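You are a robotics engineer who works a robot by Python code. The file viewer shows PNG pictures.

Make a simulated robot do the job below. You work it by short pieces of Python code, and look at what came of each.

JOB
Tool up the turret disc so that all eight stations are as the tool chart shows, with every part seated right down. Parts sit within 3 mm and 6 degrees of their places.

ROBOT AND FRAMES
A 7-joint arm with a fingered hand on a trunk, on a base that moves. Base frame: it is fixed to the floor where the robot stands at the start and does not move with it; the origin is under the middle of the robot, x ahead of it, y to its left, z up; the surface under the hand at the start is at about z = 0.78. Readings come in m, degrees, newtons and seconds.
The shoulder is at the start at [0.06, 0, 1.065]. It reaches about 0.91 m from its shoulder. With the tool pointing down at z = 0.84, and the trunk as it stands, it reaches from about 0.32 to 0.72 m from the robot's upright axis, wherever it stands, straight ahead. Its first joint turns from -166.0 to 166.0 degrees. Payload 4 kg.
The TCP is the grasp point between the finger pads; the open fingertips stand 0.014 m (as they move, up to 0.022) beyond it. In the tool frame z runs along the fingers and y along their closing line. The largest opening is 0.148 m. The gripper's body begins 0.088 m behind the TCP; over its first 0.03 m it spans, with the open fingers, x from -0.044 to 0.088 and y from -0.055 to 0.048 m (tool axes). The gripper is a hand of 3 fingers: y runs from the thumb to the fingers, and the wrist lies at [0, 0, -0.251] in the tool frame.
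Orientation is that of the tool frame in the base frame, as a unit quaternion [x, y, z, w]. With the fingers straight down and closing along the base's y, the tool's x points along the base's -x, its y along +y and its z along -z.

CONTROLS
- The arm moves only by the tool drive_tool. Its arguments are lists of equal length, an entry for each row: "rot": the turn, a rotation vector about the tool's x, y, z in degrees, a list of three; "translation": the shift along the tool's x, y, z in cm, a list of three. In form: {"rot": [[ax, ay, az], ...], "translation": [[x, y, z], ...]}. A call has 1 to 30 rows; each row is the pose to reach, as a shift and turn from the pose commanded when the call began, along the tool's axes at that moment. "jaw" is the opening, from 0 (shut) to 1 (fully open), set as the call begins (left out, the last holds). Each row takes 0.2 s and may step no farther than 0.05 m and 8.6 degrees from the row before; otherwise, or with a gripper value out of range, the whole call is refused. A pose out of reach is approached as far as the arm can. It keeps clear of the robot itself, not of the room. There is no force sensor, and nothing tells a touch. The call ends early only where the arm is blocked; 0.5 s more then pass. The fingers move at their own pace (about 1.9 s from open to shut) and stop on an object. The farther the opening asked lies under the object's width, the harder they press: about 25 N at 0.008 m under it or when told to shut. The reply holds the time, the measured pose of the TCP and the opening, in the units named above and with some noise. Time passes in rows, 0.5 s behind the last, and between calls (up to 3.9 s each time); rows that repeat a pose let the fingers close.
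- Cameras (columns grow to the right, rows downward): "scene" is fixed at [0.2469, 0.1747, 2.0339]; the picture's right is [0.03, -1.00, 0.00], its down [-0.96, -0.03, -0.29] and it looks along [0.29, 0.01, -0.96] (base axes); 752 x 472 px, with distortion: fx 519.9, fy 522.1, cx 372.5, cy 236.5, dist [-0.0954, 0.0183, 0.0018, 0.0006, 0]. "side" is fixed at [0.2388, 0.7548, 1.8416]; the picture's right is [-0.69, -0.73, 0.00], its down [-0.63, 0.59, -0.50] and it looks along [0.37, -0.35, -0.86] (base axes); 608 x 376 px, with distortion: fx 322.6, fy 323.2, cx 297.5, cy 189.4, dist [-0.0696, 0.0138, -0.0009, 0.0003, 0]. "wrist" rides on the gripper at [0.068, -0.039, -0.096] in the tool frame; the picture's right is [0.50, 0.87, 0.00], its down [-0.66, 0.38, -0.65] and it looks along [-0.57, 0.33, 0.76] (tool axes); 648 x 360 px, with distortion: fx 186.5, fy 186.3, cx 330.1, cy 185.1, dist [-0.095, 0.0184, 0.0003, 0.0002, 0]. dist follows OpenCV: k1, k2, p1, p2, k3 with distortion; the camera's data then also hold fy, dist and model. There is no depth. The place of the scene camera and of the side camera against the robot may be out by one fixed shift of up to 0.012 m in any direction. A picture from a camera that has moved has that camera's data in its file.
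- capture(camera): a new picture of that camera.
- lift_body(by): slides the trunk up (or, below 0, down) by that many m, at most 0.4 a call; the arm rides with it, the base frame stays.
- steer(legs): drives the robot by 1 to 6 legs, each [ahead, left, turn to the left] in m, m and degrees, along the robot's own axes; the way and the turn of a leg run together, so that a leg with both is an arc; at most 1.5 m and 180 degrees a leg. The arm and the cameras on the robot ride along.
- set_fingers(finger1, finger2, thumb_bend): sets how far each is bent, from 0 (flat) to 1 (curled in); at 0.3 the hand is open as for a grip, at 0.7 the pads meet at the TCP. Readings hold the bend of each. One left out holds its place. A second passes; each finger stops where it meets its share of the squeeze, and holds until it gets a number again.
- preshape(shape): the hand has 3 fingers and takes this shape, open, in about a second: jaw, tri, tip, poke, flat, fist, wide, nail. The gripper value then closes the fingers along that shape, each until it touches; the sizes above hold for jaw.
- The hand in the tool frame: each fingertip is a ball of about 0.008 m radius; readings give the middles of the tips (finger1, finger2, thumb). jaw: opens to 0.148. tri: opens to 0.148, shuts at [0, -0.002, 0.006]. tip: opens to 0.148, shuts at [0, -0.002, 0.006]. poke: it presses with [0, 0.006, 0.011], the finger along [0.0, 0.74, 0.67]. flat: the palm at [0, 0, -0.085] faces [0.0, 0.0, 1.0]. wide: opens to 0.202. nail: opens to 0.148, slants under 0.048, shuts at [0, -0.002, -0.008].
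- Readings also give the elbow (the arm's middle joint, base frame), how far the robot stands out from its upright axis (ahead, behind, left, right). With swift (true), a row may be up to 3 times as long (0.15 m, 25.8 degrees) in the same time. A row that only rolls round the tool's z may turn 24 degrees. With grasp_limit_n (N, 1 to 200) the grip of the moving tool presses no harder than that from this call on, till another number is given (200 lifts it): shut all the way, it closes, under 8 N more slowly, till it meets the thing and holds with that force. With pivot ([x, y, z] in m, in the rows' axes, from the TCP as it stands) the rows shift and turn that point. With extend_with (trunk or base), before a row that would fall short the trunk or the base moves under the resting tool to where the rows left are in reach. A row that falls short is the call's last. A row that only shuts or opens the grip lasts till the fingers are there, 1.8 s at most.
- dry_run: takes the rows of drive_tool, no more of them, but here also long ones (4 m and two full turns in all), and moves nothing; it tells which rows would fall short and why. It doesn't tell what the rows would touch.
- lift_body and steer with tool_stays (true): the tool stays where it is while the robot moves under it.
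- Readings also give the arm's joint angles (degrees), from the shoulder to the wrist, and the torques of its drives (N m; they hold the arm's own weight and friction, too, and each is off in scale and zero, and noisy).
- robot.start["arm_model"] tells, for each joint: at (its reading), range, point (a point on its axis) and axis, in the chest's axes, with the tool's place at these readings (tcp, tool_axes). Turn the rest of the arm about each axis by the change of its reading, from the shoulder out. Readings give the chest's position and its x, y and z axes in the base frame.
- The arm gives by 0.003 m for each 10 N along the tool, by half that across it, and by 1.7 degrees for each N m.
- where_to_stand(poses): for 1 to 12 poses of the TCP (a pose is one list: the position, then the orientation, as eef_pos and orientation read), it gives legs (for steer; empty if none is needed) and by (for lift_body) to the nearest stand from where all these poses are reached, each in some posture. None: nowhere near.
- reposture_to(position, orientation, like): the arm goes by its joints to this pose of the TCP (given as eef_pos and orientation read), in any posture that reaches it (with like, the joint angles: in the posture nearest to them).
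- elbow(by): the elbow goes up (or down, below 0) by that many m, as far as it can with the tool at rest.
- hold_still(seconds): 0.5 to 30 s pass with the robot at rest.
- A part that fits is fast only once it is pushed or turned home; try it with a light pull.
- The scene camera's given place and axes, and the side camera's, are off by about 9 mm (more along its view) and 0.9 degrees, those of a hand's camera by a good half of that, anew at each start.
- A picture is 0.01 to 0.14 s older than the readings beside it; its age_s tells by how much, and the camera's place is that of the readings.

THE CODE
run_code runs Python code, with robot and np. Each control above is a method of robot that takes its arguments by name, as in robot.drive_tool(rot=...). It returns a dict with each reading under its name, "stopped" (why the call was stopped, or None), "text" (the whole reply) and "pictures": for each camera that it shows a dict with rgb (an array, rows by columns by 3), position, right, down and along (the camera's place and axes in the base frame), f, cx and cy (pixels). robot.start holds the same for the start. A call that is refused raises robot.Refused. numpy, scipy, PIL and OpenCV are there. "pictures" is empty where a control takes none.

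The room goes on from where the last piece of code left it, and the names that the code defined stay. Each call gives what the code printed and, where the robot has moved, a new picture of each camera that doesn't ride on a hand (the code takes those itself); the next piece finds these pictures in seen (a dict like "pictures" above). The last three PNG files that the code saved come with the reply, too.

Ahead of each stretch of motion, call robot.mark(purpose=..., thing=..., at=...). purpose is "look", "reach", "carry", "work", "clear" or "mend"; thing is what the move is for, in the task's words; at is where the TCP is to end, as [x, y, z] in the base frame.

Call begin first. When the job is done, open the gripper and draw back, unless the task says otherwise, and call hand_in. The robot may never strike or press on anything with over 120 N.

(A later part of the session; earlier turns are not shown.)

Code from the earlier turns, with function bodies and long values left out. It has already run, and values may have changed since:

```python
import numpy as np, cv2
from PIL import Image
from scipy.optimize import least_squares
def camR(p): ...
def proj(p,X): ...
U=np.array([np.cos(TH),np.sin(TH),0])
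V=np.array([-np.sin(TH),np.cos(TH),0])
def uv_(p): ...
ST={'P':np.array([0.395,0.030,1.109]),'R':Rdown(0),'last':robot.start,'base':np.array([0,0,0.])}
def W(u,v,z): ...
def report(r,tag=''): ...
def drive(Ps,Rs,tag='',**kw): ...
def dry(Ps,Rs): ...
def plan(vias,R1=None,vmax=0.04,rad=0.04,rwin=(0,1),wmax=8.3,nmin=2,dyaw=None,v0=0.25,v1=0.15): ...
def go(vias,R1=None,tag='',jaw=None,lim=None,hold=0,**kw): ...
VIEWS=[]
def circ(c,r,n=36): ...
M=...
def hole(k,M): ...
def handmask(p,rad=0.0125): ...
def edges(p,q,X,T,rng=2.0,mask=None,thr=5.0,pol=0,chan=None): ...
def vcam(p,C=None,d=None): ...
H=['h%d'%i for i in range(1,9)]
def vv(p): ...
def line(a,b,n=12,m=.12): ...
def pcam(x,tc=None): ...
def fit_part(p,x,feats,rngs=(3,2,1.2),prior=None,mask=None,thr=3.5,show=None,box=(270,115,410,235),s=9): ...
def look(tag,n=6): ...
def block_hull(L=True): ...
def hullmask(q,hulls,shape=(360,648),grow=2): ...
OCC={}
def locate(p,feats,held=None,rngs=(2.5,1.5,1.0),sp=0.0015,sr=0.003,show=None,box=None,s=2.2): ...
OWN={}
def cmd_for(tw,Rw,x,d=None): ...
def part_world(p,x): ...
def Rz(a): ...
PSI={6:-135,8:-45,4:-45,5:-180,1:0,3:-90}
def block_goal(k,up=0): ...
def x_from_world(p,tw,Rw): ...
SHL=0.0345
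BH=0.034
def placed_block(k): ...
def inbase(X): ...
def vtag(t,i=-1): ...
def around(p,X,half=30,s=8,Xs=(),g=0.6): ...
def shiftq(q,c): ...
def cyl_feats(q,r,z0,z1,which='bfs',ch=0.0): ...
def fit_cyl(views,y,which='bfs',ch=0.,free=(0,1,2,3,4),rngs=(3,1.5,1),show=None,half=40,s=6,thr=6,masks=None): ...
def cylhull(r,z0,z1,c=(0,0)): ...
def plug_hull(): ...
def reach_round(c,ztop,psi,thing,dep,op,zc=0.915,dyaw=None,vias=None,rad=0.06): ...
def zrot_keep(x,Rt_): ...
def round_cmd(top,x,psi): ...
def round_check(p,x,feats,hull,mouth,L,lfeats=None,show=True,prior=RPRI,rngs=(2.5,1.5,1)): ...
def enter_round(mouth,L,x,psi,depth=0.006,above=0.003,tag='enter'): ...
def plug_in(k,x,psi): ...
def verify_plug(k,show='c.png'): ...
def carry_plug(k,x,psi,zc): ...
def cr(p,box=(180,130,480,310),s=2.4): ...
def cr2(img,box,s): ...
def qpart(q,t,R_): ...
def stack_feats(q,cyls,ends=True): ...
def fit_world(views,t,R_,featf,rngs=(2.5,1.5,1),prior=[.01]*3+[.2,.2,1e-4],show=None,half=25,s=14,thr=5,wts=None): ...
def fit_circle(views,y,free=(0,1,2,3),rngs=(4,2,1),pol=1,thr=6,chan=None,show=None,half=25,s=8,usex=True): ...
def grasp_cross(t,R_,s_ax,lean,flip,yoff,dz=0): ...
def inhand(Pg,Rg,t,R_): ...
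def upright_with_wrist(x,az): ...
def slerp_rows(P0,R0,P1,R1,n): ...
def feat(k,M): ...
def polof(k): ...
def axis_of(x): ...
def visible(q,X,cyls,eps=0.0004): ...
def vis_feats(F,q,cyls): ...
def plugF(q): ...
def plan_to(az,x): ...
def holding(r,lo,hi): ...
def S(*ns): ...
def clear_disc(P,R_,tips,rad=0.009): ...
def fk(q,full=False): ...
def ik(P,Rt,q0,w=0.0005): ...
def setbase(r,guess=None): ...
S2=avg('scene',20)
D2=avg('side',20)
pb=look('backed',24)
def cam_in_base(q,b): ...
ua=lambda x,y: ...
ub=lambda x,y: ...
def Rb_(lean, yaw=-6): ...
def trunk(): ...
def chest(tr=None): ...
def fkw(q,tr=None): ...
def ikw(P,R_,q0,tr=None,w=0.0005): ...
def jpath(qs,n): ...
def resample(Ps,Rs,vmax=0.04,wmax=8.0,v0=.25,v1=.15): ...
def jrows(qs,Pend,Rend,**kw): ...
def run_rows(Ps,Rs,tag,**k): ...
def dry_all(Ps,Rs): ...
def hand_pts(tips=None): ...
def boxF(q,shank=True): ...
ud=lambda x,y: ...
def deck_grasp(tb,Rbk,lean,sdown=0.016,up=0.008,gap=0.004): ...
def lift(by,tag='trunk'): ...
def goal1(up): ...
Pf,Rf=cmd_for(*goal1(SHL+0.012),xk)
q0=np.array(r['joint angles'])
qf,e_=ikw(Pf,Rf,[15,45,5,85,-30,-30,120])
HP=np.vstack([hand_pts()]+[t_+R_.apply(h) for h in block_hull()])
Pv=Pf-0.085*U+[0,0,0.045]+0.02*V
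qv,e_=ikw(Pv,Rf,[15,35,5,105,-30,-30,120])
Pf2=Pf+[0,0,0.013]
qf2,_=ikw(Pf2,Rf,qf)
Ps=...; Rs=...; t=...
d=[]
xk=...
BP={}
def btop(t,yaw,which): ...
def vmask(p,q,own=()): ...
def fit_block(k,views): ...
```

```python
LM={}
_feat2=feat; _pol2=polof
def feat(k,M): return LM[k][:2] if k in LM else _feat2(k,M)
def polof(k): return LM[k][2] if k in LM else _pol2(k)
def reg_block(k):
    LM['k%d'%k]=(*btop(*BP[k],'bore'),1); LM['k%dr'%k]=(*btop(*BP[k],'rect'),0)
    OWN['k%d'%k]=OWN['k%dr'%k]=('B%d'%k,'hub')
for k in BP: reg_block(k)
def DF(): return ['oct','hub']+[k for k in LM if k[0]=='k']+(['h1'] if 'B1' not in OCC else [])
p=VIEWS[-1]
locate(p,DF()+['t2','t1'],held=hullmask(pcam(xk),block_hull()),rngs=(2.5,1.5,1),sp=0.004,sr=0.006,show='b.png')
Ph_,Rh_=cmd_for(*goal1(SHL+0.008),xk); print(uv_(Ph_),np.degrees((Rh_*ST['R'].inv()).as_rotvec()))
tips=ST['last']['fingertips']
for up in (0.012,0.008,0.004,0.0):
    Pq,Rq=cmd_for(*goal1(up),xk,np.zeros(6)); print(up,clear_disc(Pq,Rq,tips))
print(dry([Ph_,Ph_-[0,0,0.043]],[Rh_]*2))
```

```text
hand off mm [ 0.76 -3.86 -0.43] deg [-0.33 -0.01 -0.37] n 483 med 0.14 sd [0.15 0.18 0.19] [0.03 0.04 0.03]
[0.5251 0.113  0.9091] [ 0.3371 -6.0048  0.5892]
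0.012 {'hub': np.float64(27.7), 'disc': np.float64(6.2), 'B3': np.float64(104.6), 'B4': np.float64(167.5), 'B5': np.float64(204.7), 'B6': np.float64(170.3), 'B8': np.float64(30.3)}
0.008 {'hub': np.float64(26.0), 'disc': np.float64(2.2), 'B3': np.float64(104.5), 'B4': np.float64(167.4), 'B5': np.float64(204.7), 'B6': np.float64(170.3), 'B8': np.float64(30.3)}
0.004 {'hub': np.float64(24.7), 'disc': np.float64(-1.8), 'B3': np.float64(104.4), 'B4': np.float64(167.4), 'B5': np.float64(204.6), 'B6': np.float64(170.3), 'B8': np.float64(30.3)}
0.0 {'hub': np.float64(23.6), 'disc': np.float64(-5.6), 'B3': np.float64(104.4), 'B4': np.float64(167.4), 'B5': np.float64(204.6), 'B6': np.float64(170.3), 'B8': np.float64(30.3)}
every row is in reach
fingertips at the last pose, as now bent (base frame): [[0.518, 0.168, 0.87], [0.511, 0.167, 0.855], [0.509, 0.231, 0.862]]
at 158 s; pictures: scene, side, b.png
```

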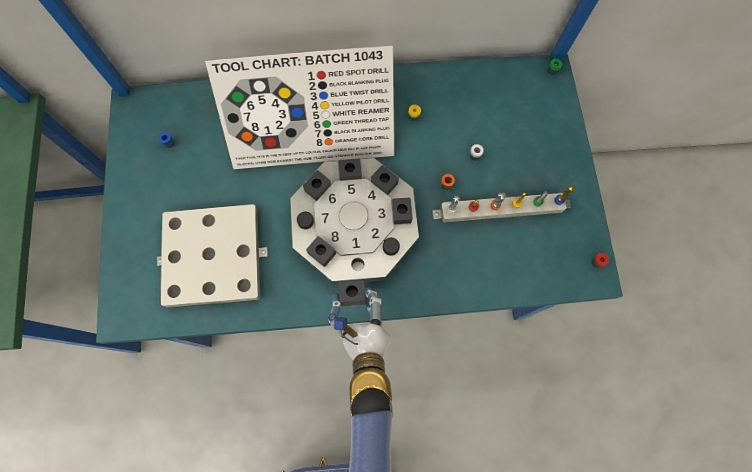

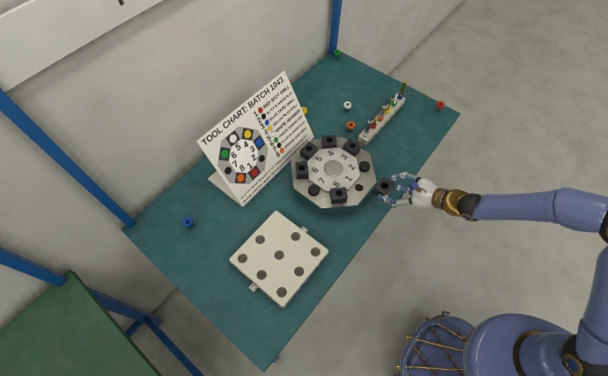

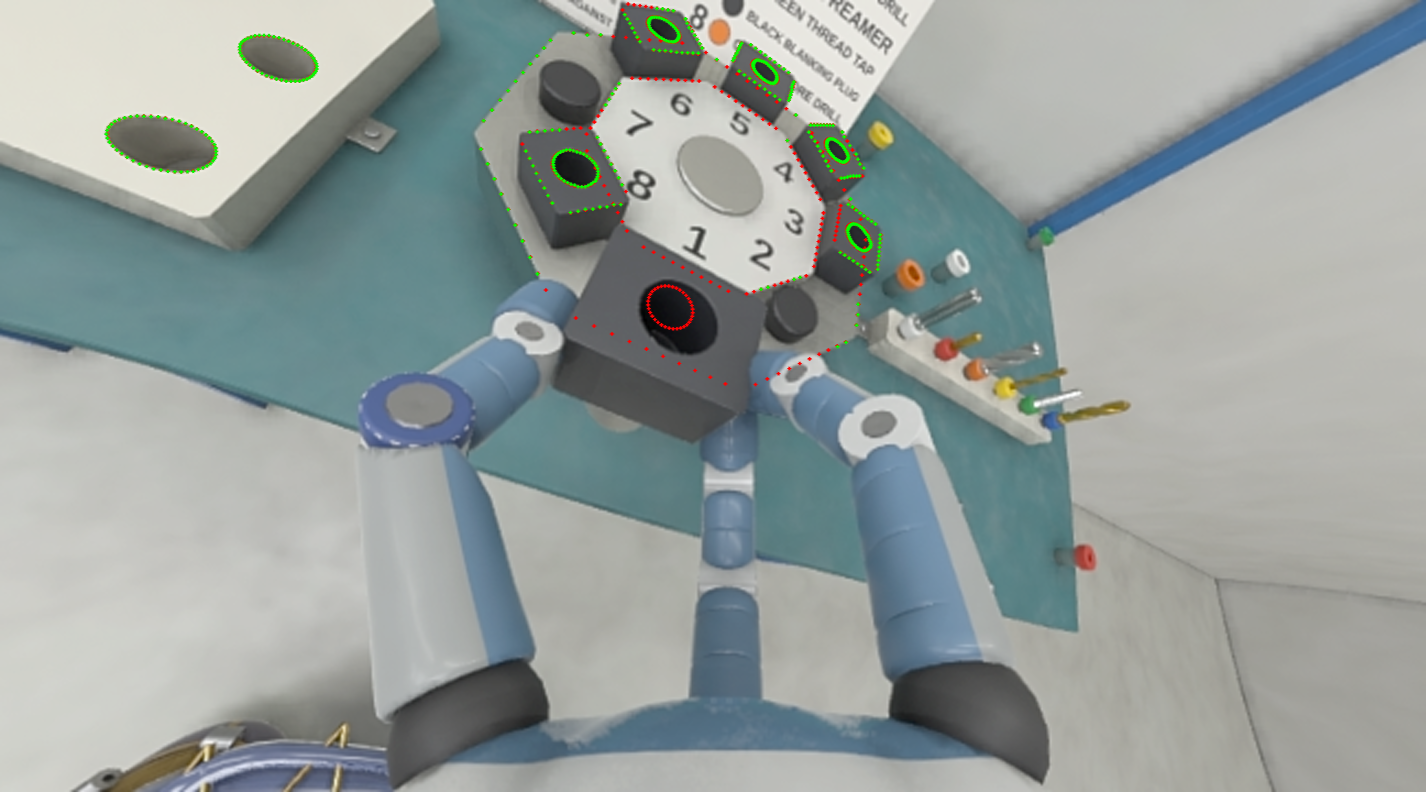

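```python
def chk1(p,x):
    x=fit_part(p,x,boxF,(3,1.5,1),mask=handmask(p,0.009),show='a.png',box=(240,80,420,230),s=7)
    locate(p,DF()+['t2','t1'],held=hullmask(pcam(x),block_hull()),rngs=(3,1.5,1),sp=0.002,sr=0.004); p['occ']=dict(OCC)
    tw,Rw=part_world(p,x); e=tw+Rw.apply([0,0,-BH-SHL])-hole(1,M)
    print(' tip-hole',np.round(e*1000,2),'top-goal',np.round((tw-goal1(0)[0])*1000,2),'deg',np.round((Rw*goal1(0)[1].inv()).as_rotvec(degrees=True),2))
    return x,e
r=go([Ph_+[0,0,0.022],Ph_],Rh_,'over 1',vmax=0.025,rad=0.02,rwin=(0,.7)); holding(r,0.046,0.053)
p=look('over 1b',8); xk,e=chk1(p,xk)
```

```text
over 1 t 160.0 pos [0.509  0.1763 0.9086] err mm [ 1.9 -0.8 -0.5] deg [-0.12  0.03 -0.4 ] open 0.0489 stopped None
   q [35.2, 51.0, 18.0, 96.7, -30.2, -30.5, 92.7] tq [0.04, -22.39, 3.18, -7.45, 0.2, -2.78, 0.2] trunk [-0.501, 0.089]
 in hand mm [ 17.82 -23.45   8.96] deg [  1.14 -67.41   0.69] n 102 med 0.11 sd [0.12 0.06 0.18] [0.41 0.16 0.24]
 hand off mm [ 0.87 -3.1  -1.04] deg [-0.09 -0.03 -0.39] n 397 med 0.16 sd [0.09 0.08 0.12] [0.02 0.03 0.02]
 tip-hole [-0.66  0.67  7.14] top-goal [ 0.49  0.73 41.63] deg [-0.06  0.96 -0.12]
at 160 s; pictures: scene, side, a.png
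```

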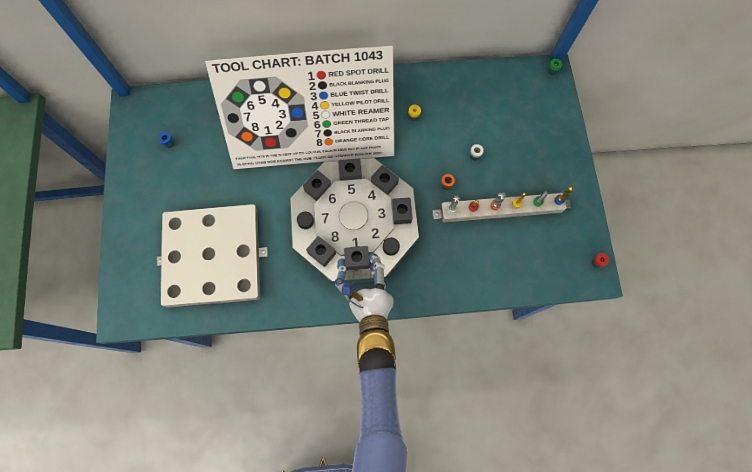

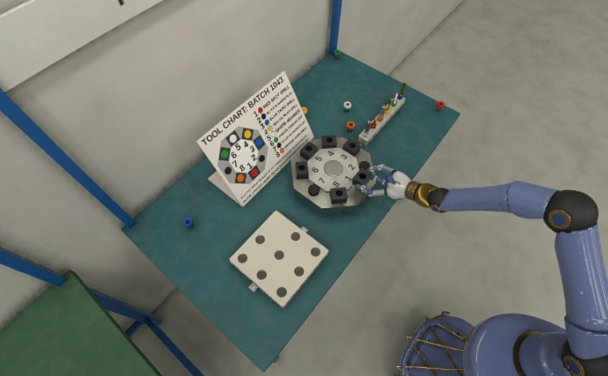

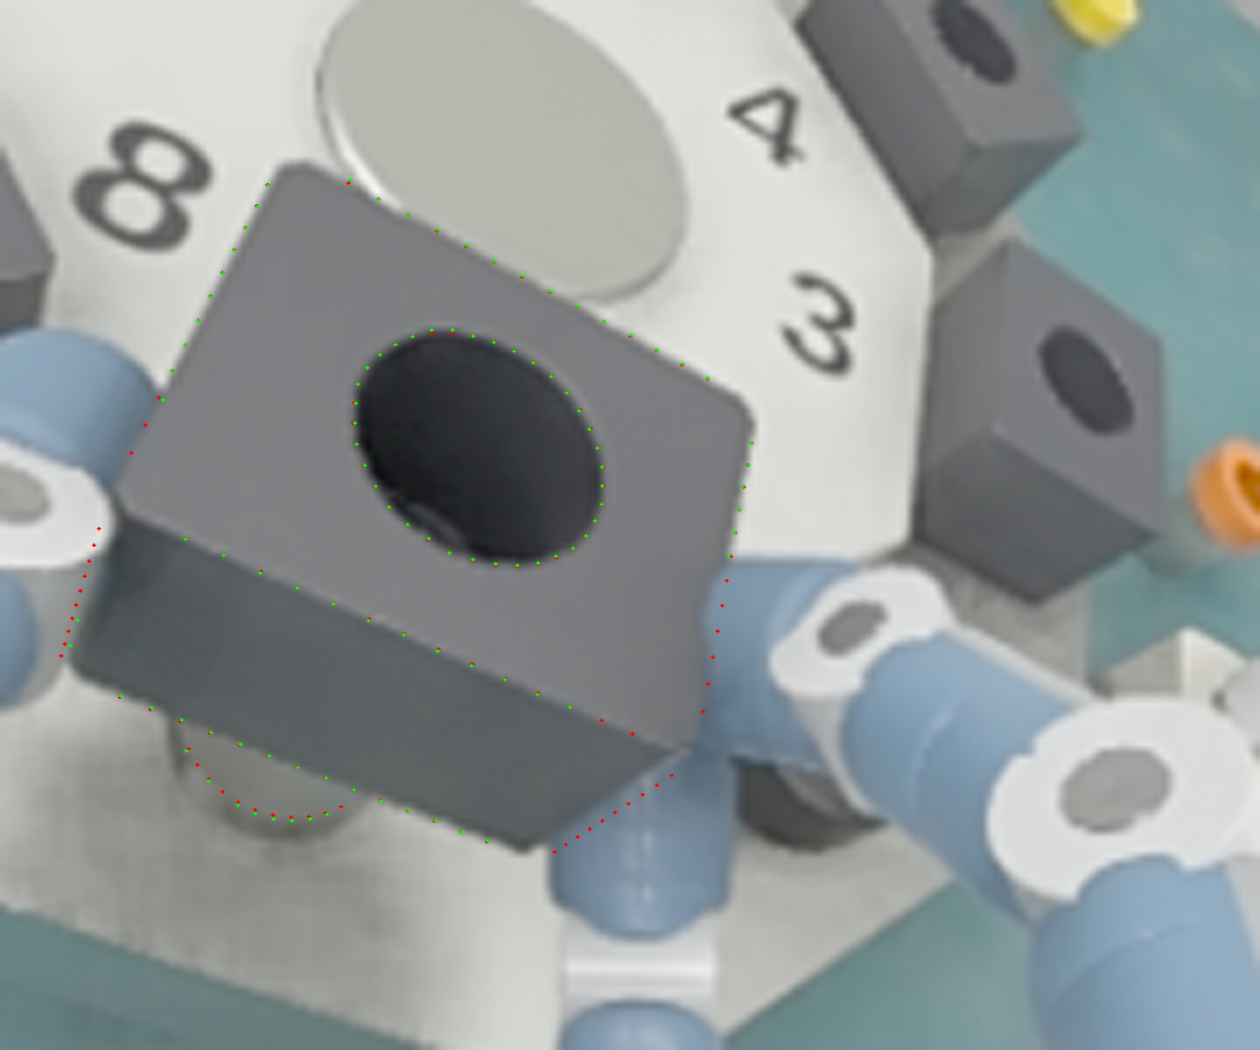

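```python
ta,Ra_=goal1(SHL+0.003); Pa,Ra=cmd_for(ta+0.0003*U,Ra_,xk); Pb=Pa-[0,0,0.009]
r=drive([Pa,Pa+(Pb-Pa)*.3,Pa+(Pb-Pa)*.65,Pb],[Ra]*4,'enter 1'); holding(r,0.046,0.053)
p=look('enter 1',8); xk,e=chk1(p,xk)
if e[2]<-0.004:
    Pb,Rb=cmd_for(*goal1(0.008),xk)
    r=go([Pb],Rb,'seat 1',vmax=0.008,v0=.6,v1=.4,rwin=(0,.4))
    p=look('seat 1',8); xk,e=chk1(p,xk)
```

```text
enter 1 t 161.5 pos [0.5088 0.1723 0.8958] err mm [ 1.6 -4.   0. ] deg [-0.16  0.17  0.15] open 0.0489 stopped None
   q [35.3, 53.1, 17.7, 96.4, -30.5, -32.8, 91.7] tq [0.37, -23.19, 3.57, -7.1, 0.1, -2.76, 0.25] trunk [-0.501, 0.089]
 in hand mm [ 17.63 -23.5    9.24] deg [  0.08 -67.25   0.51] n 104 med 0.12 sd [0.12 0.06 0.19] [0.35 0.13 0.23]
 hand off mm [ 0.79 -2.51 -0.77] deg [-0.21  0.07 -0.08] n 368 med 0.16 sd [0.08 0.13 0.14] [0.04 0.04 0.04]
 tip-hole [ 0.49 -0.44 -6.08] top-goal [ 0.28  0.78 28.41] deg [-1.02 -0.17 -0.1 ]
seat 1 t 162.5 pos [0.5087 0.1739 0.8758] err mm [ 1.8 -1.9  0.9] deg [-0.07  0.16 -0.17] open 0.0489 stopped None
   q [35.7, 55.8, 17.9, 95.4, -31.0, -34.1, 91.7] tq [-0.06, -22.63, 3.55, -6.72, -0.04, -2.55, 0.26] trunk [-0.501, 0.089]
 in hand mm [ 17.81 -23.49   8.78] deg [  0.74 -66.9    0.68] n 97 med 0.10 sd [0.12 0.07 0.19] [0.44 0.15 0.24]
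 hand off mm [ 0.49 -2.8   0.14] deg [-0.18  0.15 -0.22] n 329 med 0.16 sd [0.08 0.12 0.11] [0.03 0.03 0.04]
 tip-hole [ -0.35   0.44 -25.24] top-goal [-0.57 -0.37  9.26] deg [ 0.68 -0.18  0.07]
at 163 s; pictures: scene, side, a.png
```

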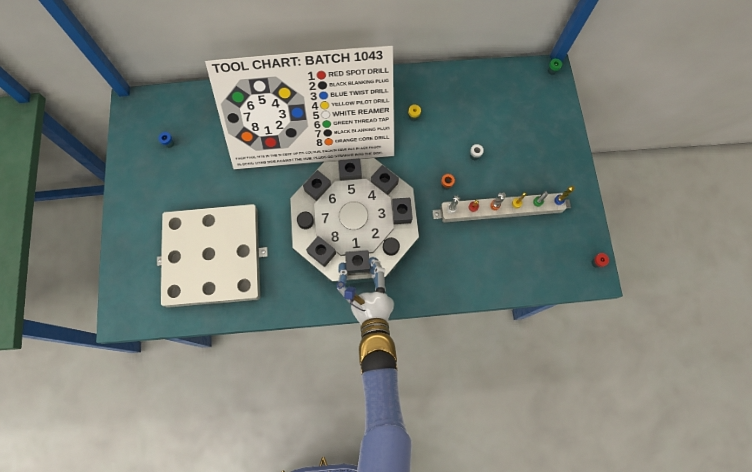

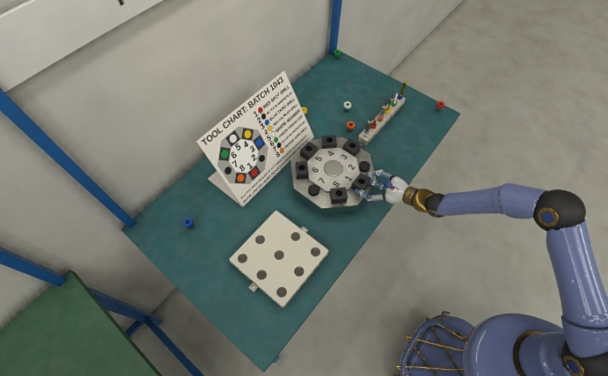

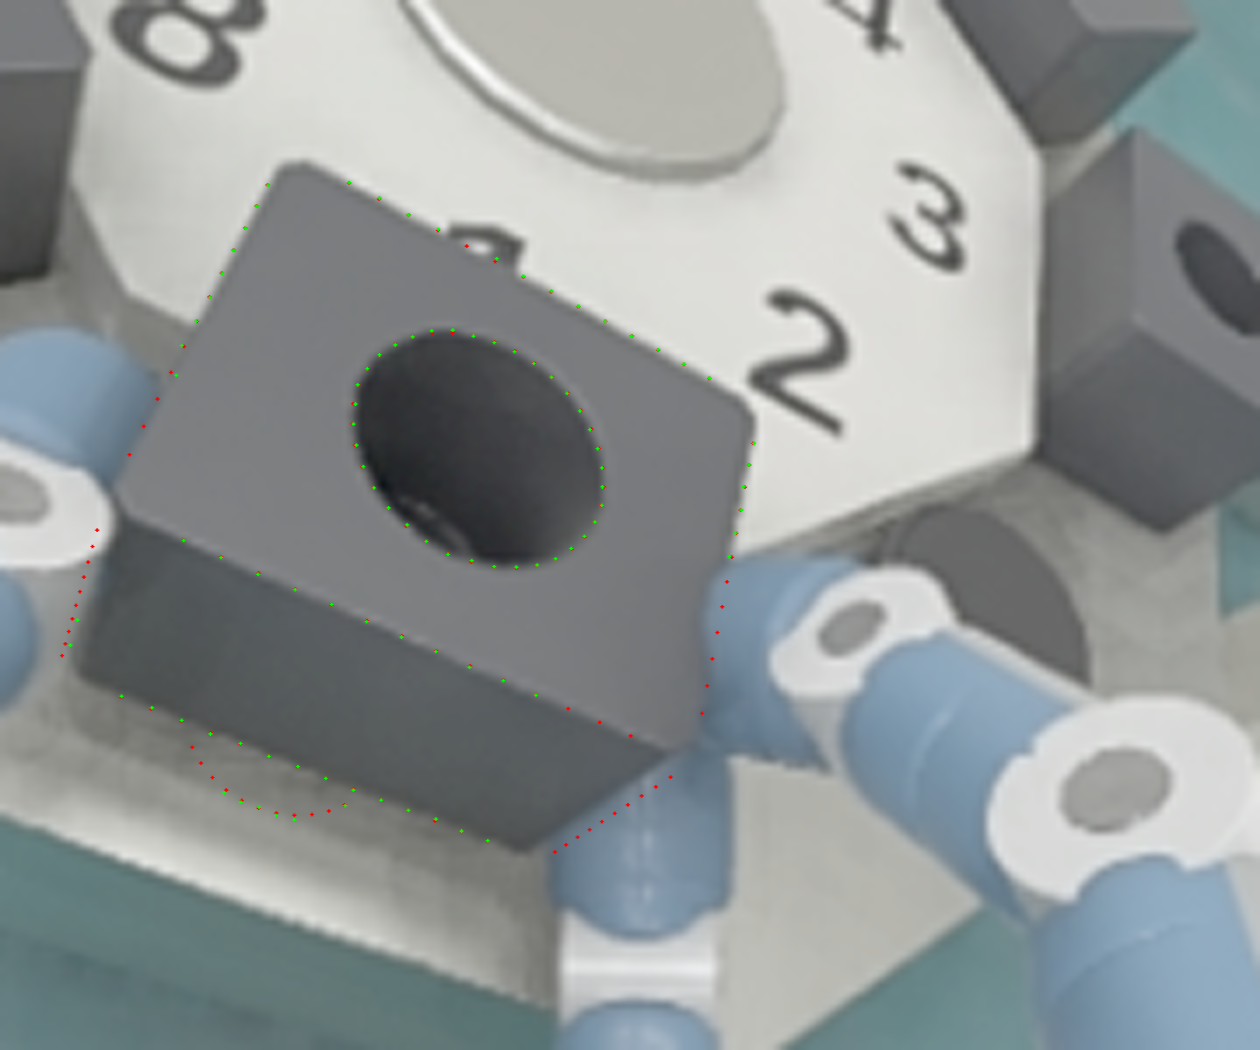

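```python
P0=ST['P'].copy(); yt=ST['R'].apply([0,1.,0]); tgt=P0+yt*0.005-0.045*U+[0,0,0.06]
robot.mark(purpose='clear',thing='holder block in station 1',at=tgt.tolist())
r=robot.set_fingers(finger1=0.66,finger2=0.68,thumb_bend=0.39); report(r,'let go'); print(r['fingertips'])
Ps,Rs=plan([P0+yt*0.005,P0+yt*0.005-0.02*U+[0,0,0.015],tgt],None,vmax=0.02,rad=0.004,v0=.2,v1=.4)
r=drive([P0+yt*0.003,P0+yt*0.005,P0+yt*0.005]+Ps[1:],[ST['R']]*3+Rs[1:],'back from 1')
placed_block(1)
p=look('after 1',10); locate(p,DF()+['t2','t1'],rngs=(3,1.5,1),sp=0.002,sr=0.004); p['occ']=dict(OCC)
xx=fit_part(p,x_from_world(p,*goal1(0)),lambda q:boxF(q,False),(3,1.5,1),mask=handmask(p,0.011),show='a.png',box=(260,40,420,180),s=8)
tw,Rw=part_world(p,xx); print(' placed 1',np.round((tw-goal1(0)[0])*1000,2),np.round((Rw*goal1(0)[1].inv()).as_rotvec(degrees=True),2))
```

```text
let go t 163.8 pos [0.5076 0.1709 0.8765] err mm [ 0.7 -4.9  1.6] deg [ 0.1  -0.08 -0.2 ] open 0.071 stopped None
   q [36.0, 55.9, 18.0, 95.4, -31.1, -34.3, 91.8] tq [-2.92, -19.3, 5.16, -4.29, -0.68, -1.58, 0.16] trunk [-0.501, 0.089]
[[0.0109, 0.0109, 0.0072], [-0.0083, 0.0061, 0.0059], [0.0, -0.074, 0.0057]]
back from 1 t 166.6 pos [0.4638 0.1639 0.9354] err mm [ 0.9 -1.3  0.5] deg [ 0.19  0.08 -0.14] open 0.0598 stopped None
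   q [40.4, 43.8, 19.0, 107.1, -34.3, -34.5, 95.9] tq [0.27, -16.11, 1.76, -4.43, 0.05, -1.06, 0.06] trunk [-0.501, 0.089]
 hand off mm [-0.52 -2.11  0.46] deg [ 0.12  0.06 -0.2 ] n 447 med 0.15 sd [0.14 0.13 0.16] [0.03 0.03 0.03]
 in hand mm [-28.86 -28.25  78.86] deg [ -1.68 -67.56   2.27] n 122 med 0.14 sd [0.28 0.09 0.44] [0.83 0.33 0.32]
 placed 1 [ 0.05  0.37 -0.37] [-0.17  0.26 -2.42]
at 167 s; pictures: scene, side, a.png
```

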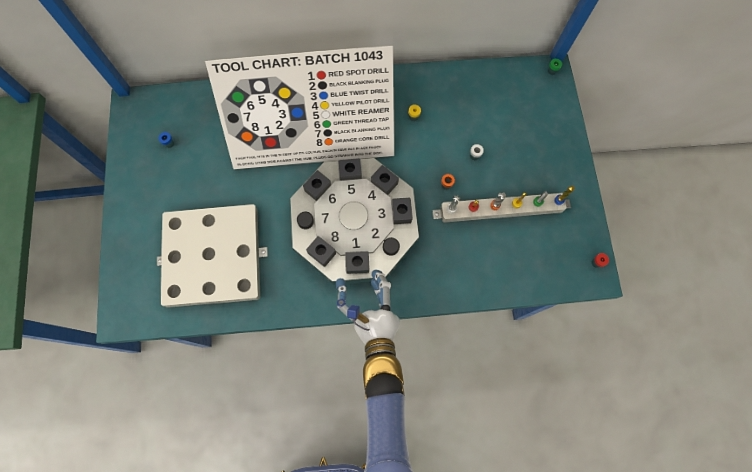

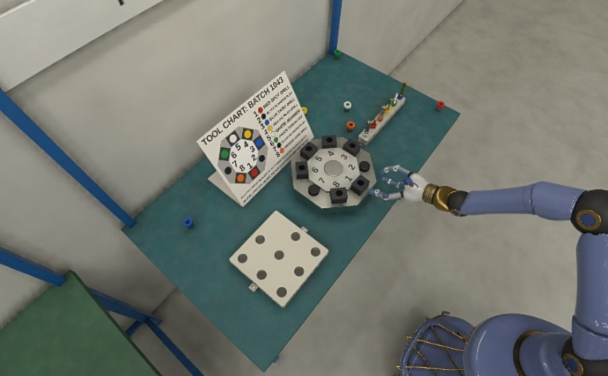

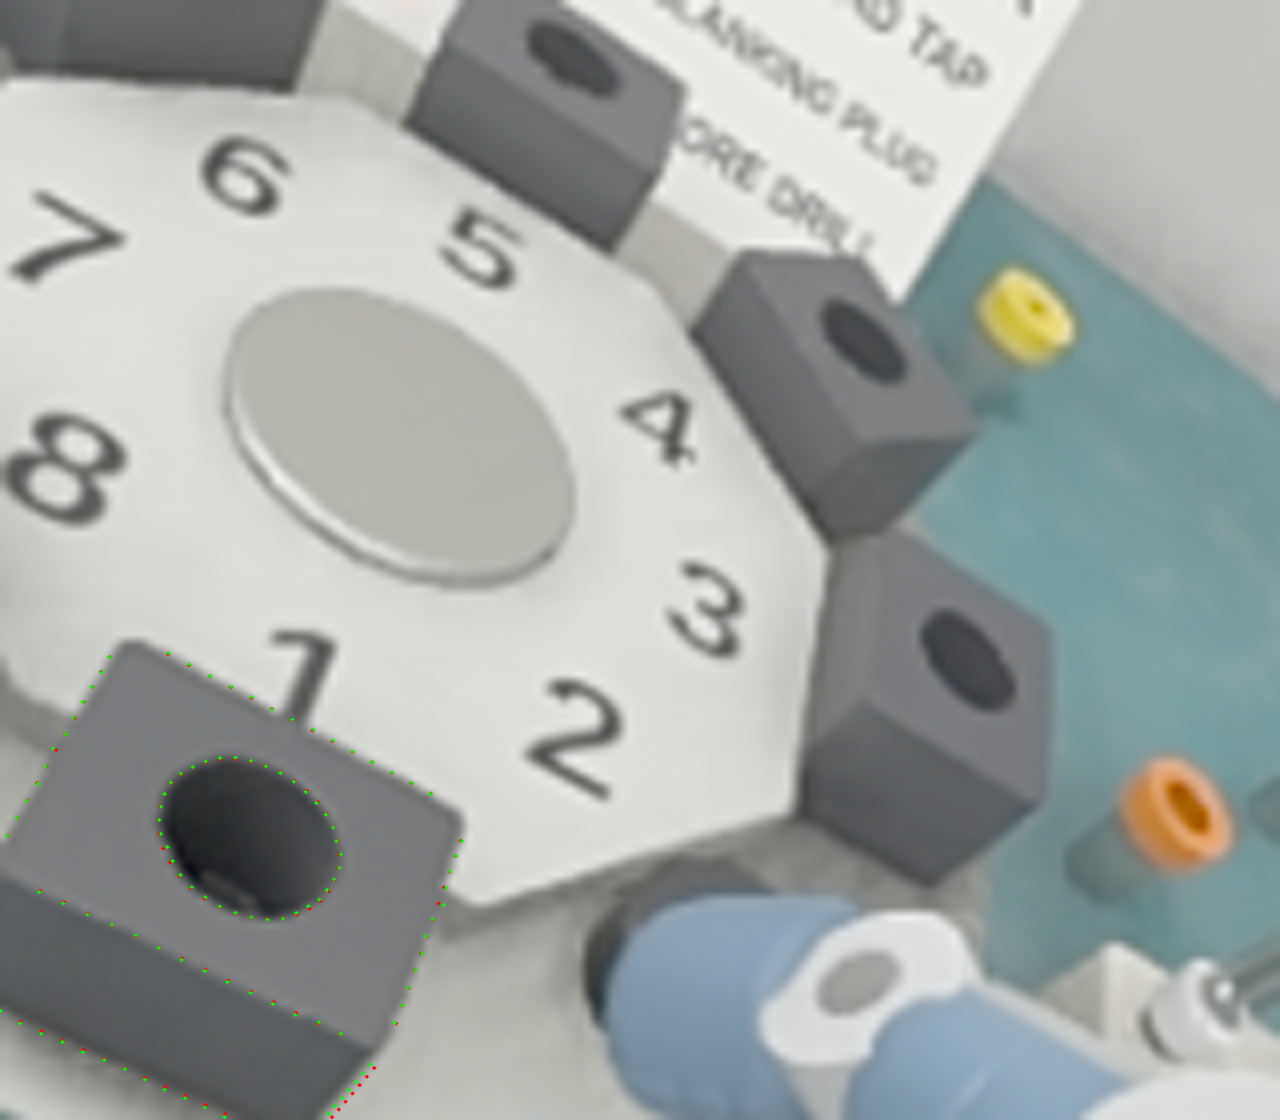

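```python
fit_block(1,[VIEWS[-1]]); reg_block(1)
SLV={'white':[.8366,-.0959],'orange':[.7492,-.0193],'yellow':[.942,.0664],'blue':[.8425,.7164],'red':[.5581,-.399],'green':[1.1094,-.3246]}
def best_views(X,n=5,rad=0.02,minang=12,views=None):
    out=[]
    for p in (views or VIEWS):
        if 'feats' not in p: continue
        q=vcam(p); cc=(X-q['position'])@camR(q).T
        if cc[2]<0.02 or np.hypot(cc[0],cc[1])>2.0*cc[2]: continue
        uv=proj(q,X+np.array([[0,0,0],[0,0,rad],[0,0,-rad],[rad*.7,0,0],[-rad*.7,0,0],[0,rad*.7,0],[0,-rad*.7,0]]))
        if uv.min()<4 or uv[:,0].max()>643 or uv[:,1].max()>310: continue
        m=handmask(p,0.011)
        if 'xmask' in p: m=m|p['xmask']
        ii=np.round(uv).astype(int)
        if m[ii[:,1],ii[:,0]].any(): continue
        out.append((np.linalg.norm(cc),p,(X-q['position'])/np.linalg.norm(cc)))
    out.sort(key=lambda a:a[0]); sel=[]
    for d,p,e in out:
        if all(np.degrees(np.arccos(min(1,e@e2)))>minang for _,_,e2 in sel): sel.append((d,p,e))
    return [p for _,p,_ in sel[:n]]
rows=[]
for c in ('orange','white','yellow','blue'):
    X=np.r_[SLV[c],0.802]; vs=best_views(X,5,minang=8); print(c,[(p['tag'],round(np.linalg.norm(vcam(p)['position']-X),2)) for p in vs])
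    ims=[around(p,X,20,7) for p in vs]
    while len(ims)<5: ims.append(ims[0]*0)
    rows.append(np.hstack(ims))
Image.fromarray(np.vstack(rows)).save('a.png')
```

```text
1 1 off mm [ 0.15  0.41 -0.45] yaw -2.56 n 74 med 0.09
orange [('over 4', np.float64(0.29)), ('after 2', np.float64(0.37)), ('seat 1', np.float64(0.42)), ('seat 6', np.float64(0.45)), ('start', np.float64(0.59))]
white [('seat 5', np.float64(0.43)), ('seat 1', np.float64(0.53)), ('standA', np.float64(0.72)), ('lift b1', np.float64(0.76))]
yellow [('seat 5', np.float64(0.31)), ('over 4', np.float64(0.38)), ('released 2', np.float64(0.45)), ('seat 7', np.float64(0.52)), ('seat 1', np.float64(0.55))]
blue [('lift b1', np.float64(0.45)), ('over lying plug', np.float64(0.51)), ('seat 8', np.float64(0.61)), ('standA', np.float64(0.68)), ('after 2', np.float64(0.72))]
at 167 s; pictures: a.png
```

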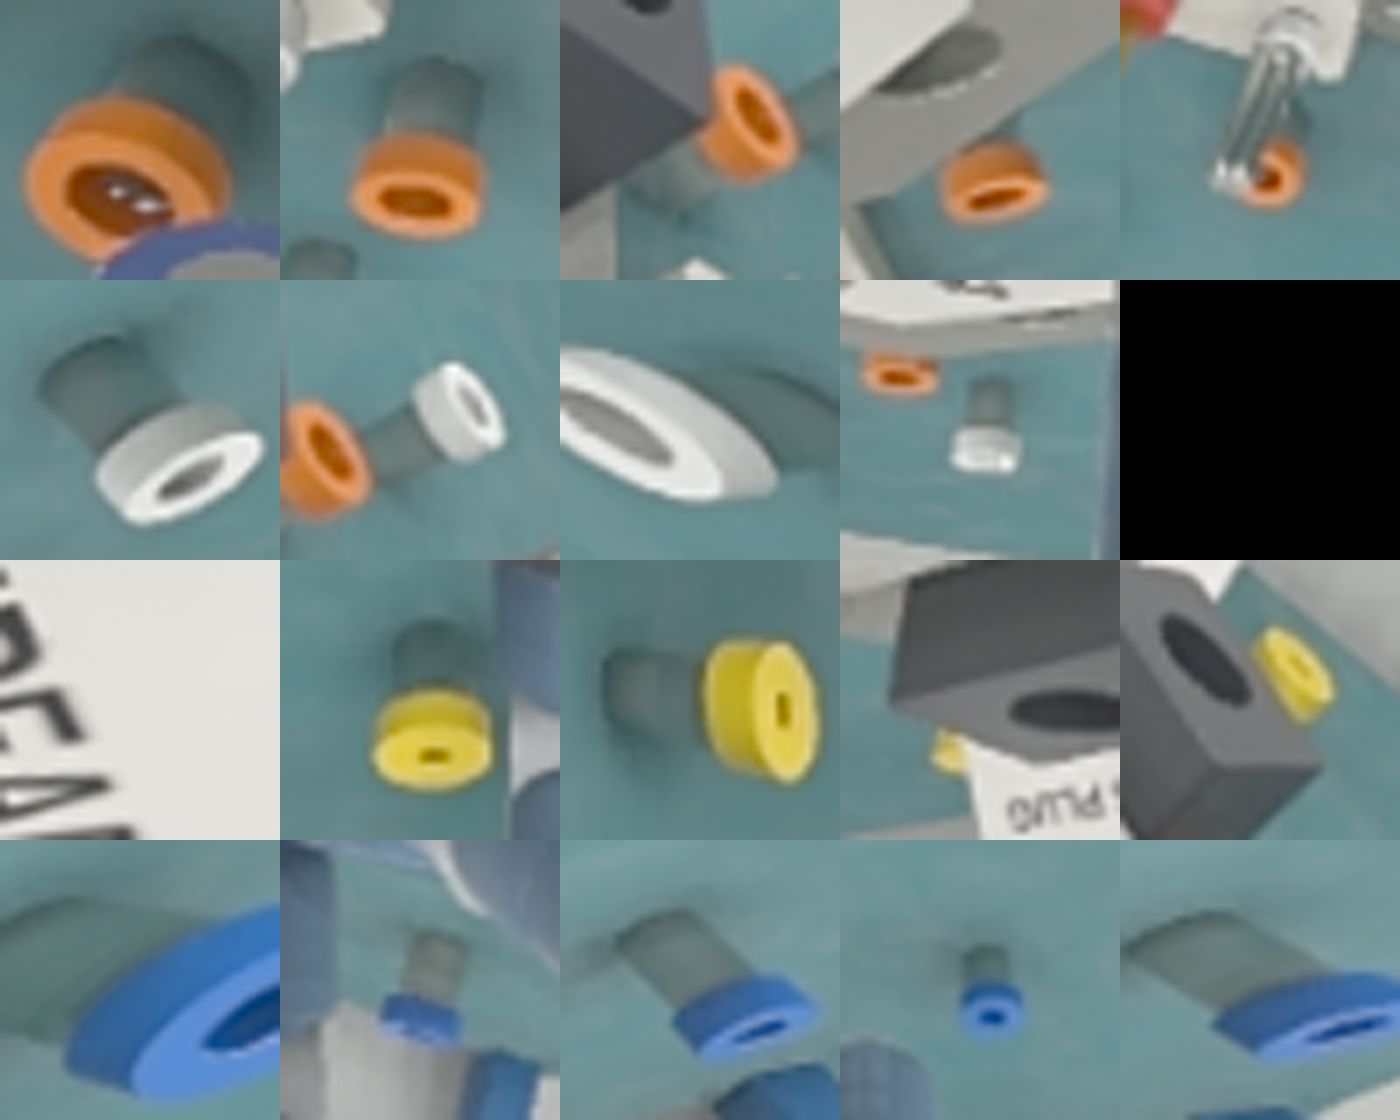

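```python
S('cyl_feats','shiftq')
S2['d']=np.zeros(6); D2['d']=np.zeros(6)
o1=vtag('over 1'); a1=vtag('after 1')
SV={'orange':[vtag('after 2'),o1,a1,vtag('over 1b'),vtag('seat 4')],'white':[vtag('seat 5'),vtag('seat 1'),o1,a1,vtag('after 2')],'yellow':[vtag('over 4'),vtag('released 2'),o1,a1,vtag('over 2b')],
    'blue':[vtag('seat 8'),vtag('standA'),vtag('over lying plug'),vtag('after 8')],'red':[o1,a1,vtag('seat 1'),vtag('after 2')],'green':[o1,a1,vtag('over 1b'),vtag('after 2')]}
SY={}; rows=[]
for c in SV:
    SY[c]=fit_cyl(SV[c]+[S2],[*SLV[c],0.016,0.806,0.818],rngs=(2,1.5,1),thr=8)
    y=SY[c]; ims=[around(p,[y[0],y[1],0.805],14,8,[cyl_feats(shiftq(vcam(p),y),*y[2:],'bfs',0)[0]+[y[0],y[1],0]]) for p in SV[c]+[S2]]
    while len(ims)<6: ims.append(ims[0]*0)
    rows.append(np.hstack(ims))
Image.fromarray(np.vstack(rows)).save('a.png')
```

```text
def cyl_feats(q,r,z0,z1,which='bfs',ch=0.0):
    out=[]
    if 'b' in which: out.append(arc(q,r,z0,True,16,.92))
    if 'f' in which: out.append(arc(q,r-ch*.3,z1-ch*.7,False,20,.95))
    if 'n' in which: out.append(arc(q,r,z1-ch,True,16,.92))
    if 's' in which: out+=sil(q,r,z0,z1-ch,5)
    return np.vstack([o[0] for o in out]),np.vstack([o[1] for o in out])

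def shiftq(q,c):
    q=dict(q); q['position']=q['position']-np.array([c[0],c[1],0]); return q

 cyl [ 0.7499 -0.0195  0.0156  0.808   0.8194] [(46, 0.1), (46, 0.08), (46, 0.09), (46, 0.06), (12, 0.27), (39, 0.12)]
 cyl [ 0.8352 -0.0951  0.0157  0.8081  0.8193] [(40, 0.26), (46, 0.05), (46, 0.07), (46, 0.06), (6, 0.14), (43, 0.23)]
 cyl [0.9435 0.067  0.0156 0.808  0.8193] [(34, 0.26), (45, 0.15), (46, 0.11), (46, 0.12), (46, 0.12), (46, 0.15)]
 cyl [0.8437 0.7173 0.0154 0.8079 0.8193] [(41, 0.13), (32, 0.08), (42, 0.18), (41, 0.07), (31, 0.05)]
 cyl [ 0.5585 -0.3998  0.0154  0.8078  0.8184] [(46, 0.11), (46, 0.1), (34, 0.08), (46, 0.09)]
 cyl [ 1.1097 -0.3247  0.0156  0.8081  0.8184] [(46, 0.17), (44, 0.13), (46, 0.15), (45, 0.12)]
at 167 s; pictures: a.png
```

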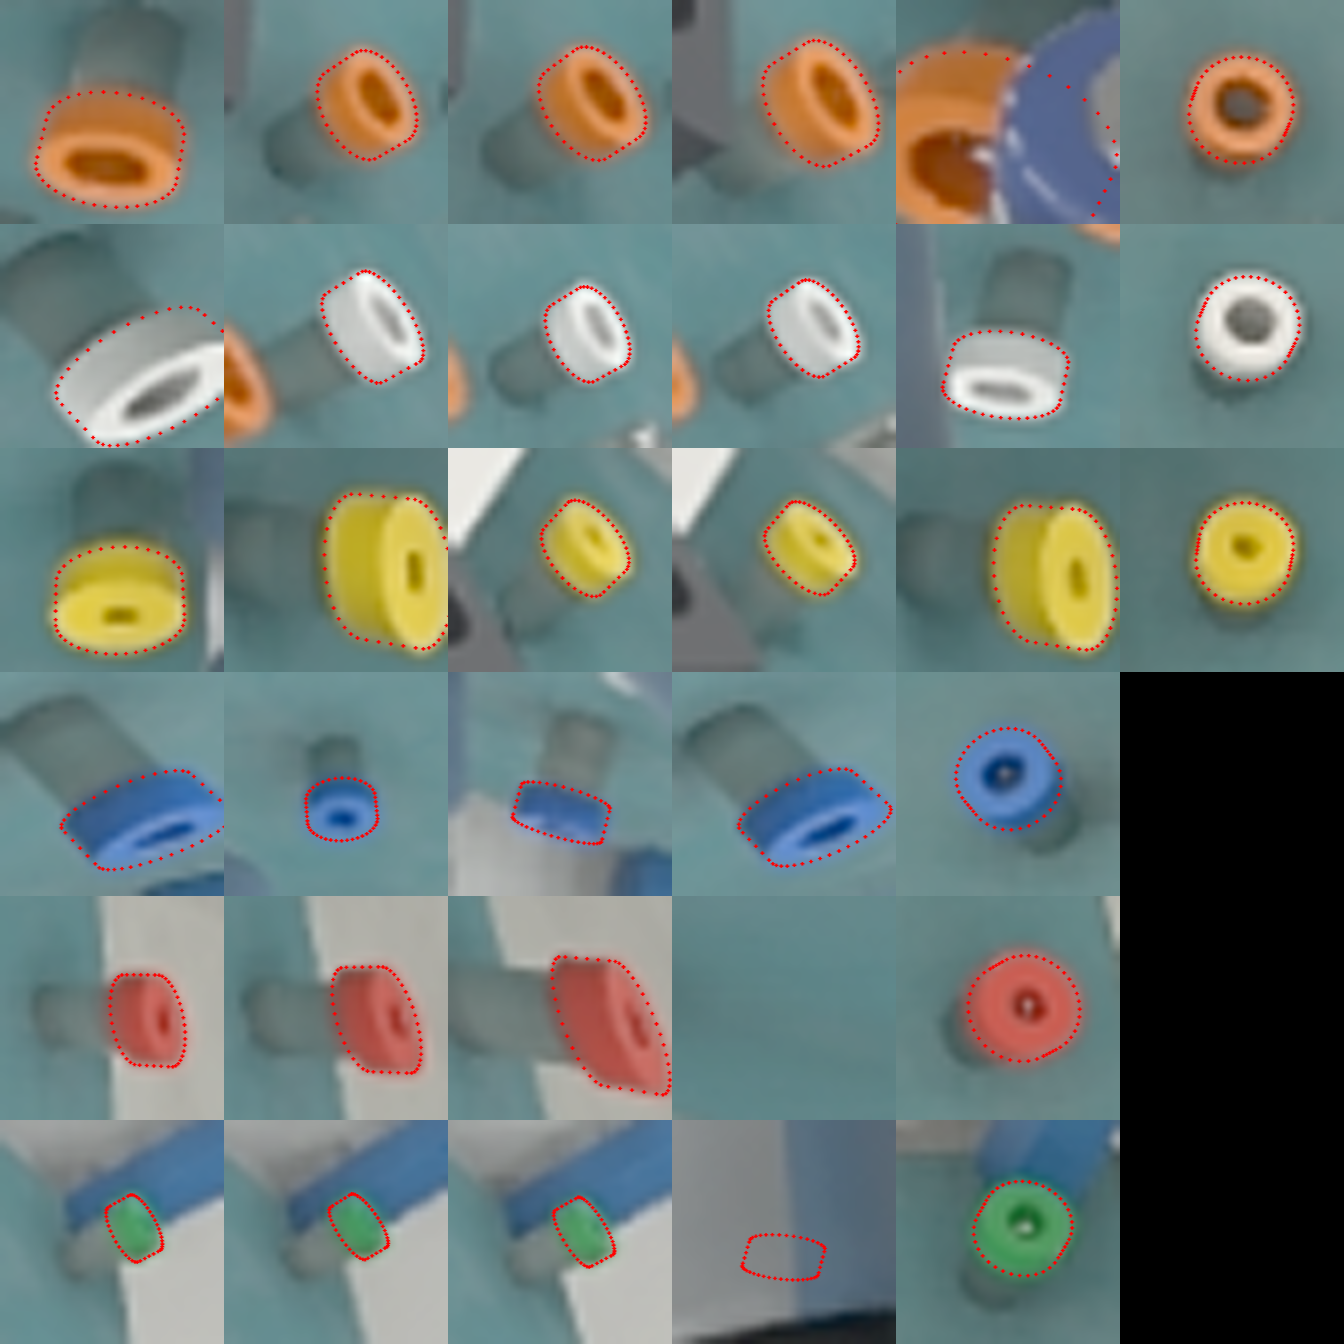

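```python
for c in SV:
    vs=SV[c][:4] if c not in('red','green') else SV[c][:3]
    fit_cyl(vs,[*SY[c][:2],0.0117,0.781,0.797],which='bs',free=(2,3),rngs=(2,1.5,1),thr=3)
    fit_circle(vs+[S2],[*SY[c][:2],0.8195,{'orange':.008,'white':.007,'yellow':.004,'blue':.006,'red':.004,'green':.005}[c]],free=(3,),rngs=(1.5,1),pol=1,thr=6)
Xr=W(0.665,-0.255,0.85)
cands=[]
for p in VIEWS:
    if 'feats' not in p: continue
    q=vcam(p); pts=np.array([W(0.665,v,z) for v in (-0.13,-0.25,-0.385) for z in (0.82,0.9)]); cc=(pts-q['position'])@camR(q).T
    if (cc[:,2]<0.02).any(): continue
    uv=proj(q,pts); ok=(uv[:,0]>2)&(uv[:,0]<645)&(uv[:,1]>2)&(uv[:,1]<355)&(np.hypot(cc[:,0],cc[:,1])<2.4*cc[:,2])
    m=handmask(p,0.011); ii=np.clip(np.round(uv).astype(int),0,[647,359]); ok&=m[ii[:,1],ii[:,0]]==0
    cands.append((int(ok.sum()),round(float(np.linalg.norm(uv[0]-uv[1])),0),p['tag']))
print(sorted(cands,reverse=True)[:20])
Image.fromarray(cr2(vtag('seat 1')['rgb'],(420,90,620,250),7)).save('a.png')
Image.fromarray(cr2(pb['rgb'],(450,250,560,360),10)).save('b.png')
```

```text
cyl [ 0.7499 -0.0195  0.0121  0.7803  0.797 ] [(24, 0.12), (25, 0.13), (26, 0.18), (16, 0.23)]
 circle [ 0.7499 -0.0195  0.8195  0.009 ] [(41, 0.5), (48, 0.34), (48, 0.32), (48, 0.43), (48, 0.13)]
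 cyl [ 0.8352 -0.0951  0.0121  0.7806  0.797 ] [(25, 0.11), (23, 0.11), (26, 0.11), (23, 0.12)]
 circle [ 0.8352 -0.0951  0.8195  0.0081] [(36, 0.55), (48, 0.47), (48, 0.25), (48, 0.5), (48, 0.08)]
 cyl [0.9435 0.067  0.012  0.7801 0.797 ] [(21, 0.11), (19, 0.26), (22, 0.29), (16, 0.54)]
 circle [0.9435 0.067  0.8195 0.0043] [(44, 0.72), (48, 0.38), (47, 0.36), (48, 0.41), (48, 0.27)]
 cyl [0.8437 0.7173 0.0118 0.7802 0.797 ] [(26, 0.17), (26, 0.15), (22, 0.09), (26, 0.1)]
 circle [0.8437 0.7173 0.8195 0.0066] [(47, 0.55), (48, 0.19), (20, 0.4), (47, 0.36), (48, 0.28)]
 cyl [ 0.5585 -0.3998  0.012   0.7797  0.797 ] [(25, 0.07), (26, 0.17), (26, 0.18)]
 circle [ 0.5585 -0.3998  0.8195  0.0062] [(25, 0.3), (36, 0.22), (33, 0.46), (48, 0.31)]
 cyl [ 1.1097 -0.3247  0.0116  0.7786  0.797 ] [(23, 0.09), (25, 0.24), (23, 0.22)]
 circle [ 1.1097 -0.3247  0.8195  0.0059] [(16, 0.59), (8, 0.61), (9, 0.24), (40, 0.24)]
[(6, 54.0, 'over 7'), (6, 54.0, 'after 7'), (6, 53.0, 'seat 1'), (6, 48.0, 'enter 1'), (6, 40.0, 'after 1'), (6, 37.0, 'over 1'), (5, 58.0, 'enter 8'), (5, 58.0, 'enter 7'), (5, 56.0, 'after 8'), (5, 55.0, 'over 8'), (5, 50.0, 'after 3'), (5, 46.0, 'over 1b'), (4, 58.0, 'enter 2'), (4, 54.0, 'over 2'), (4, 54.0, 'after 2'), (4, 53.0, 'enter 3'), (4, 49.0, 'over 3'), (4, 23.0, 'start'), (3, 96.0, 'enter 4'), (3, 89.0, 'over 4')]
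at 167 s; pictures: a.png, b.png
```

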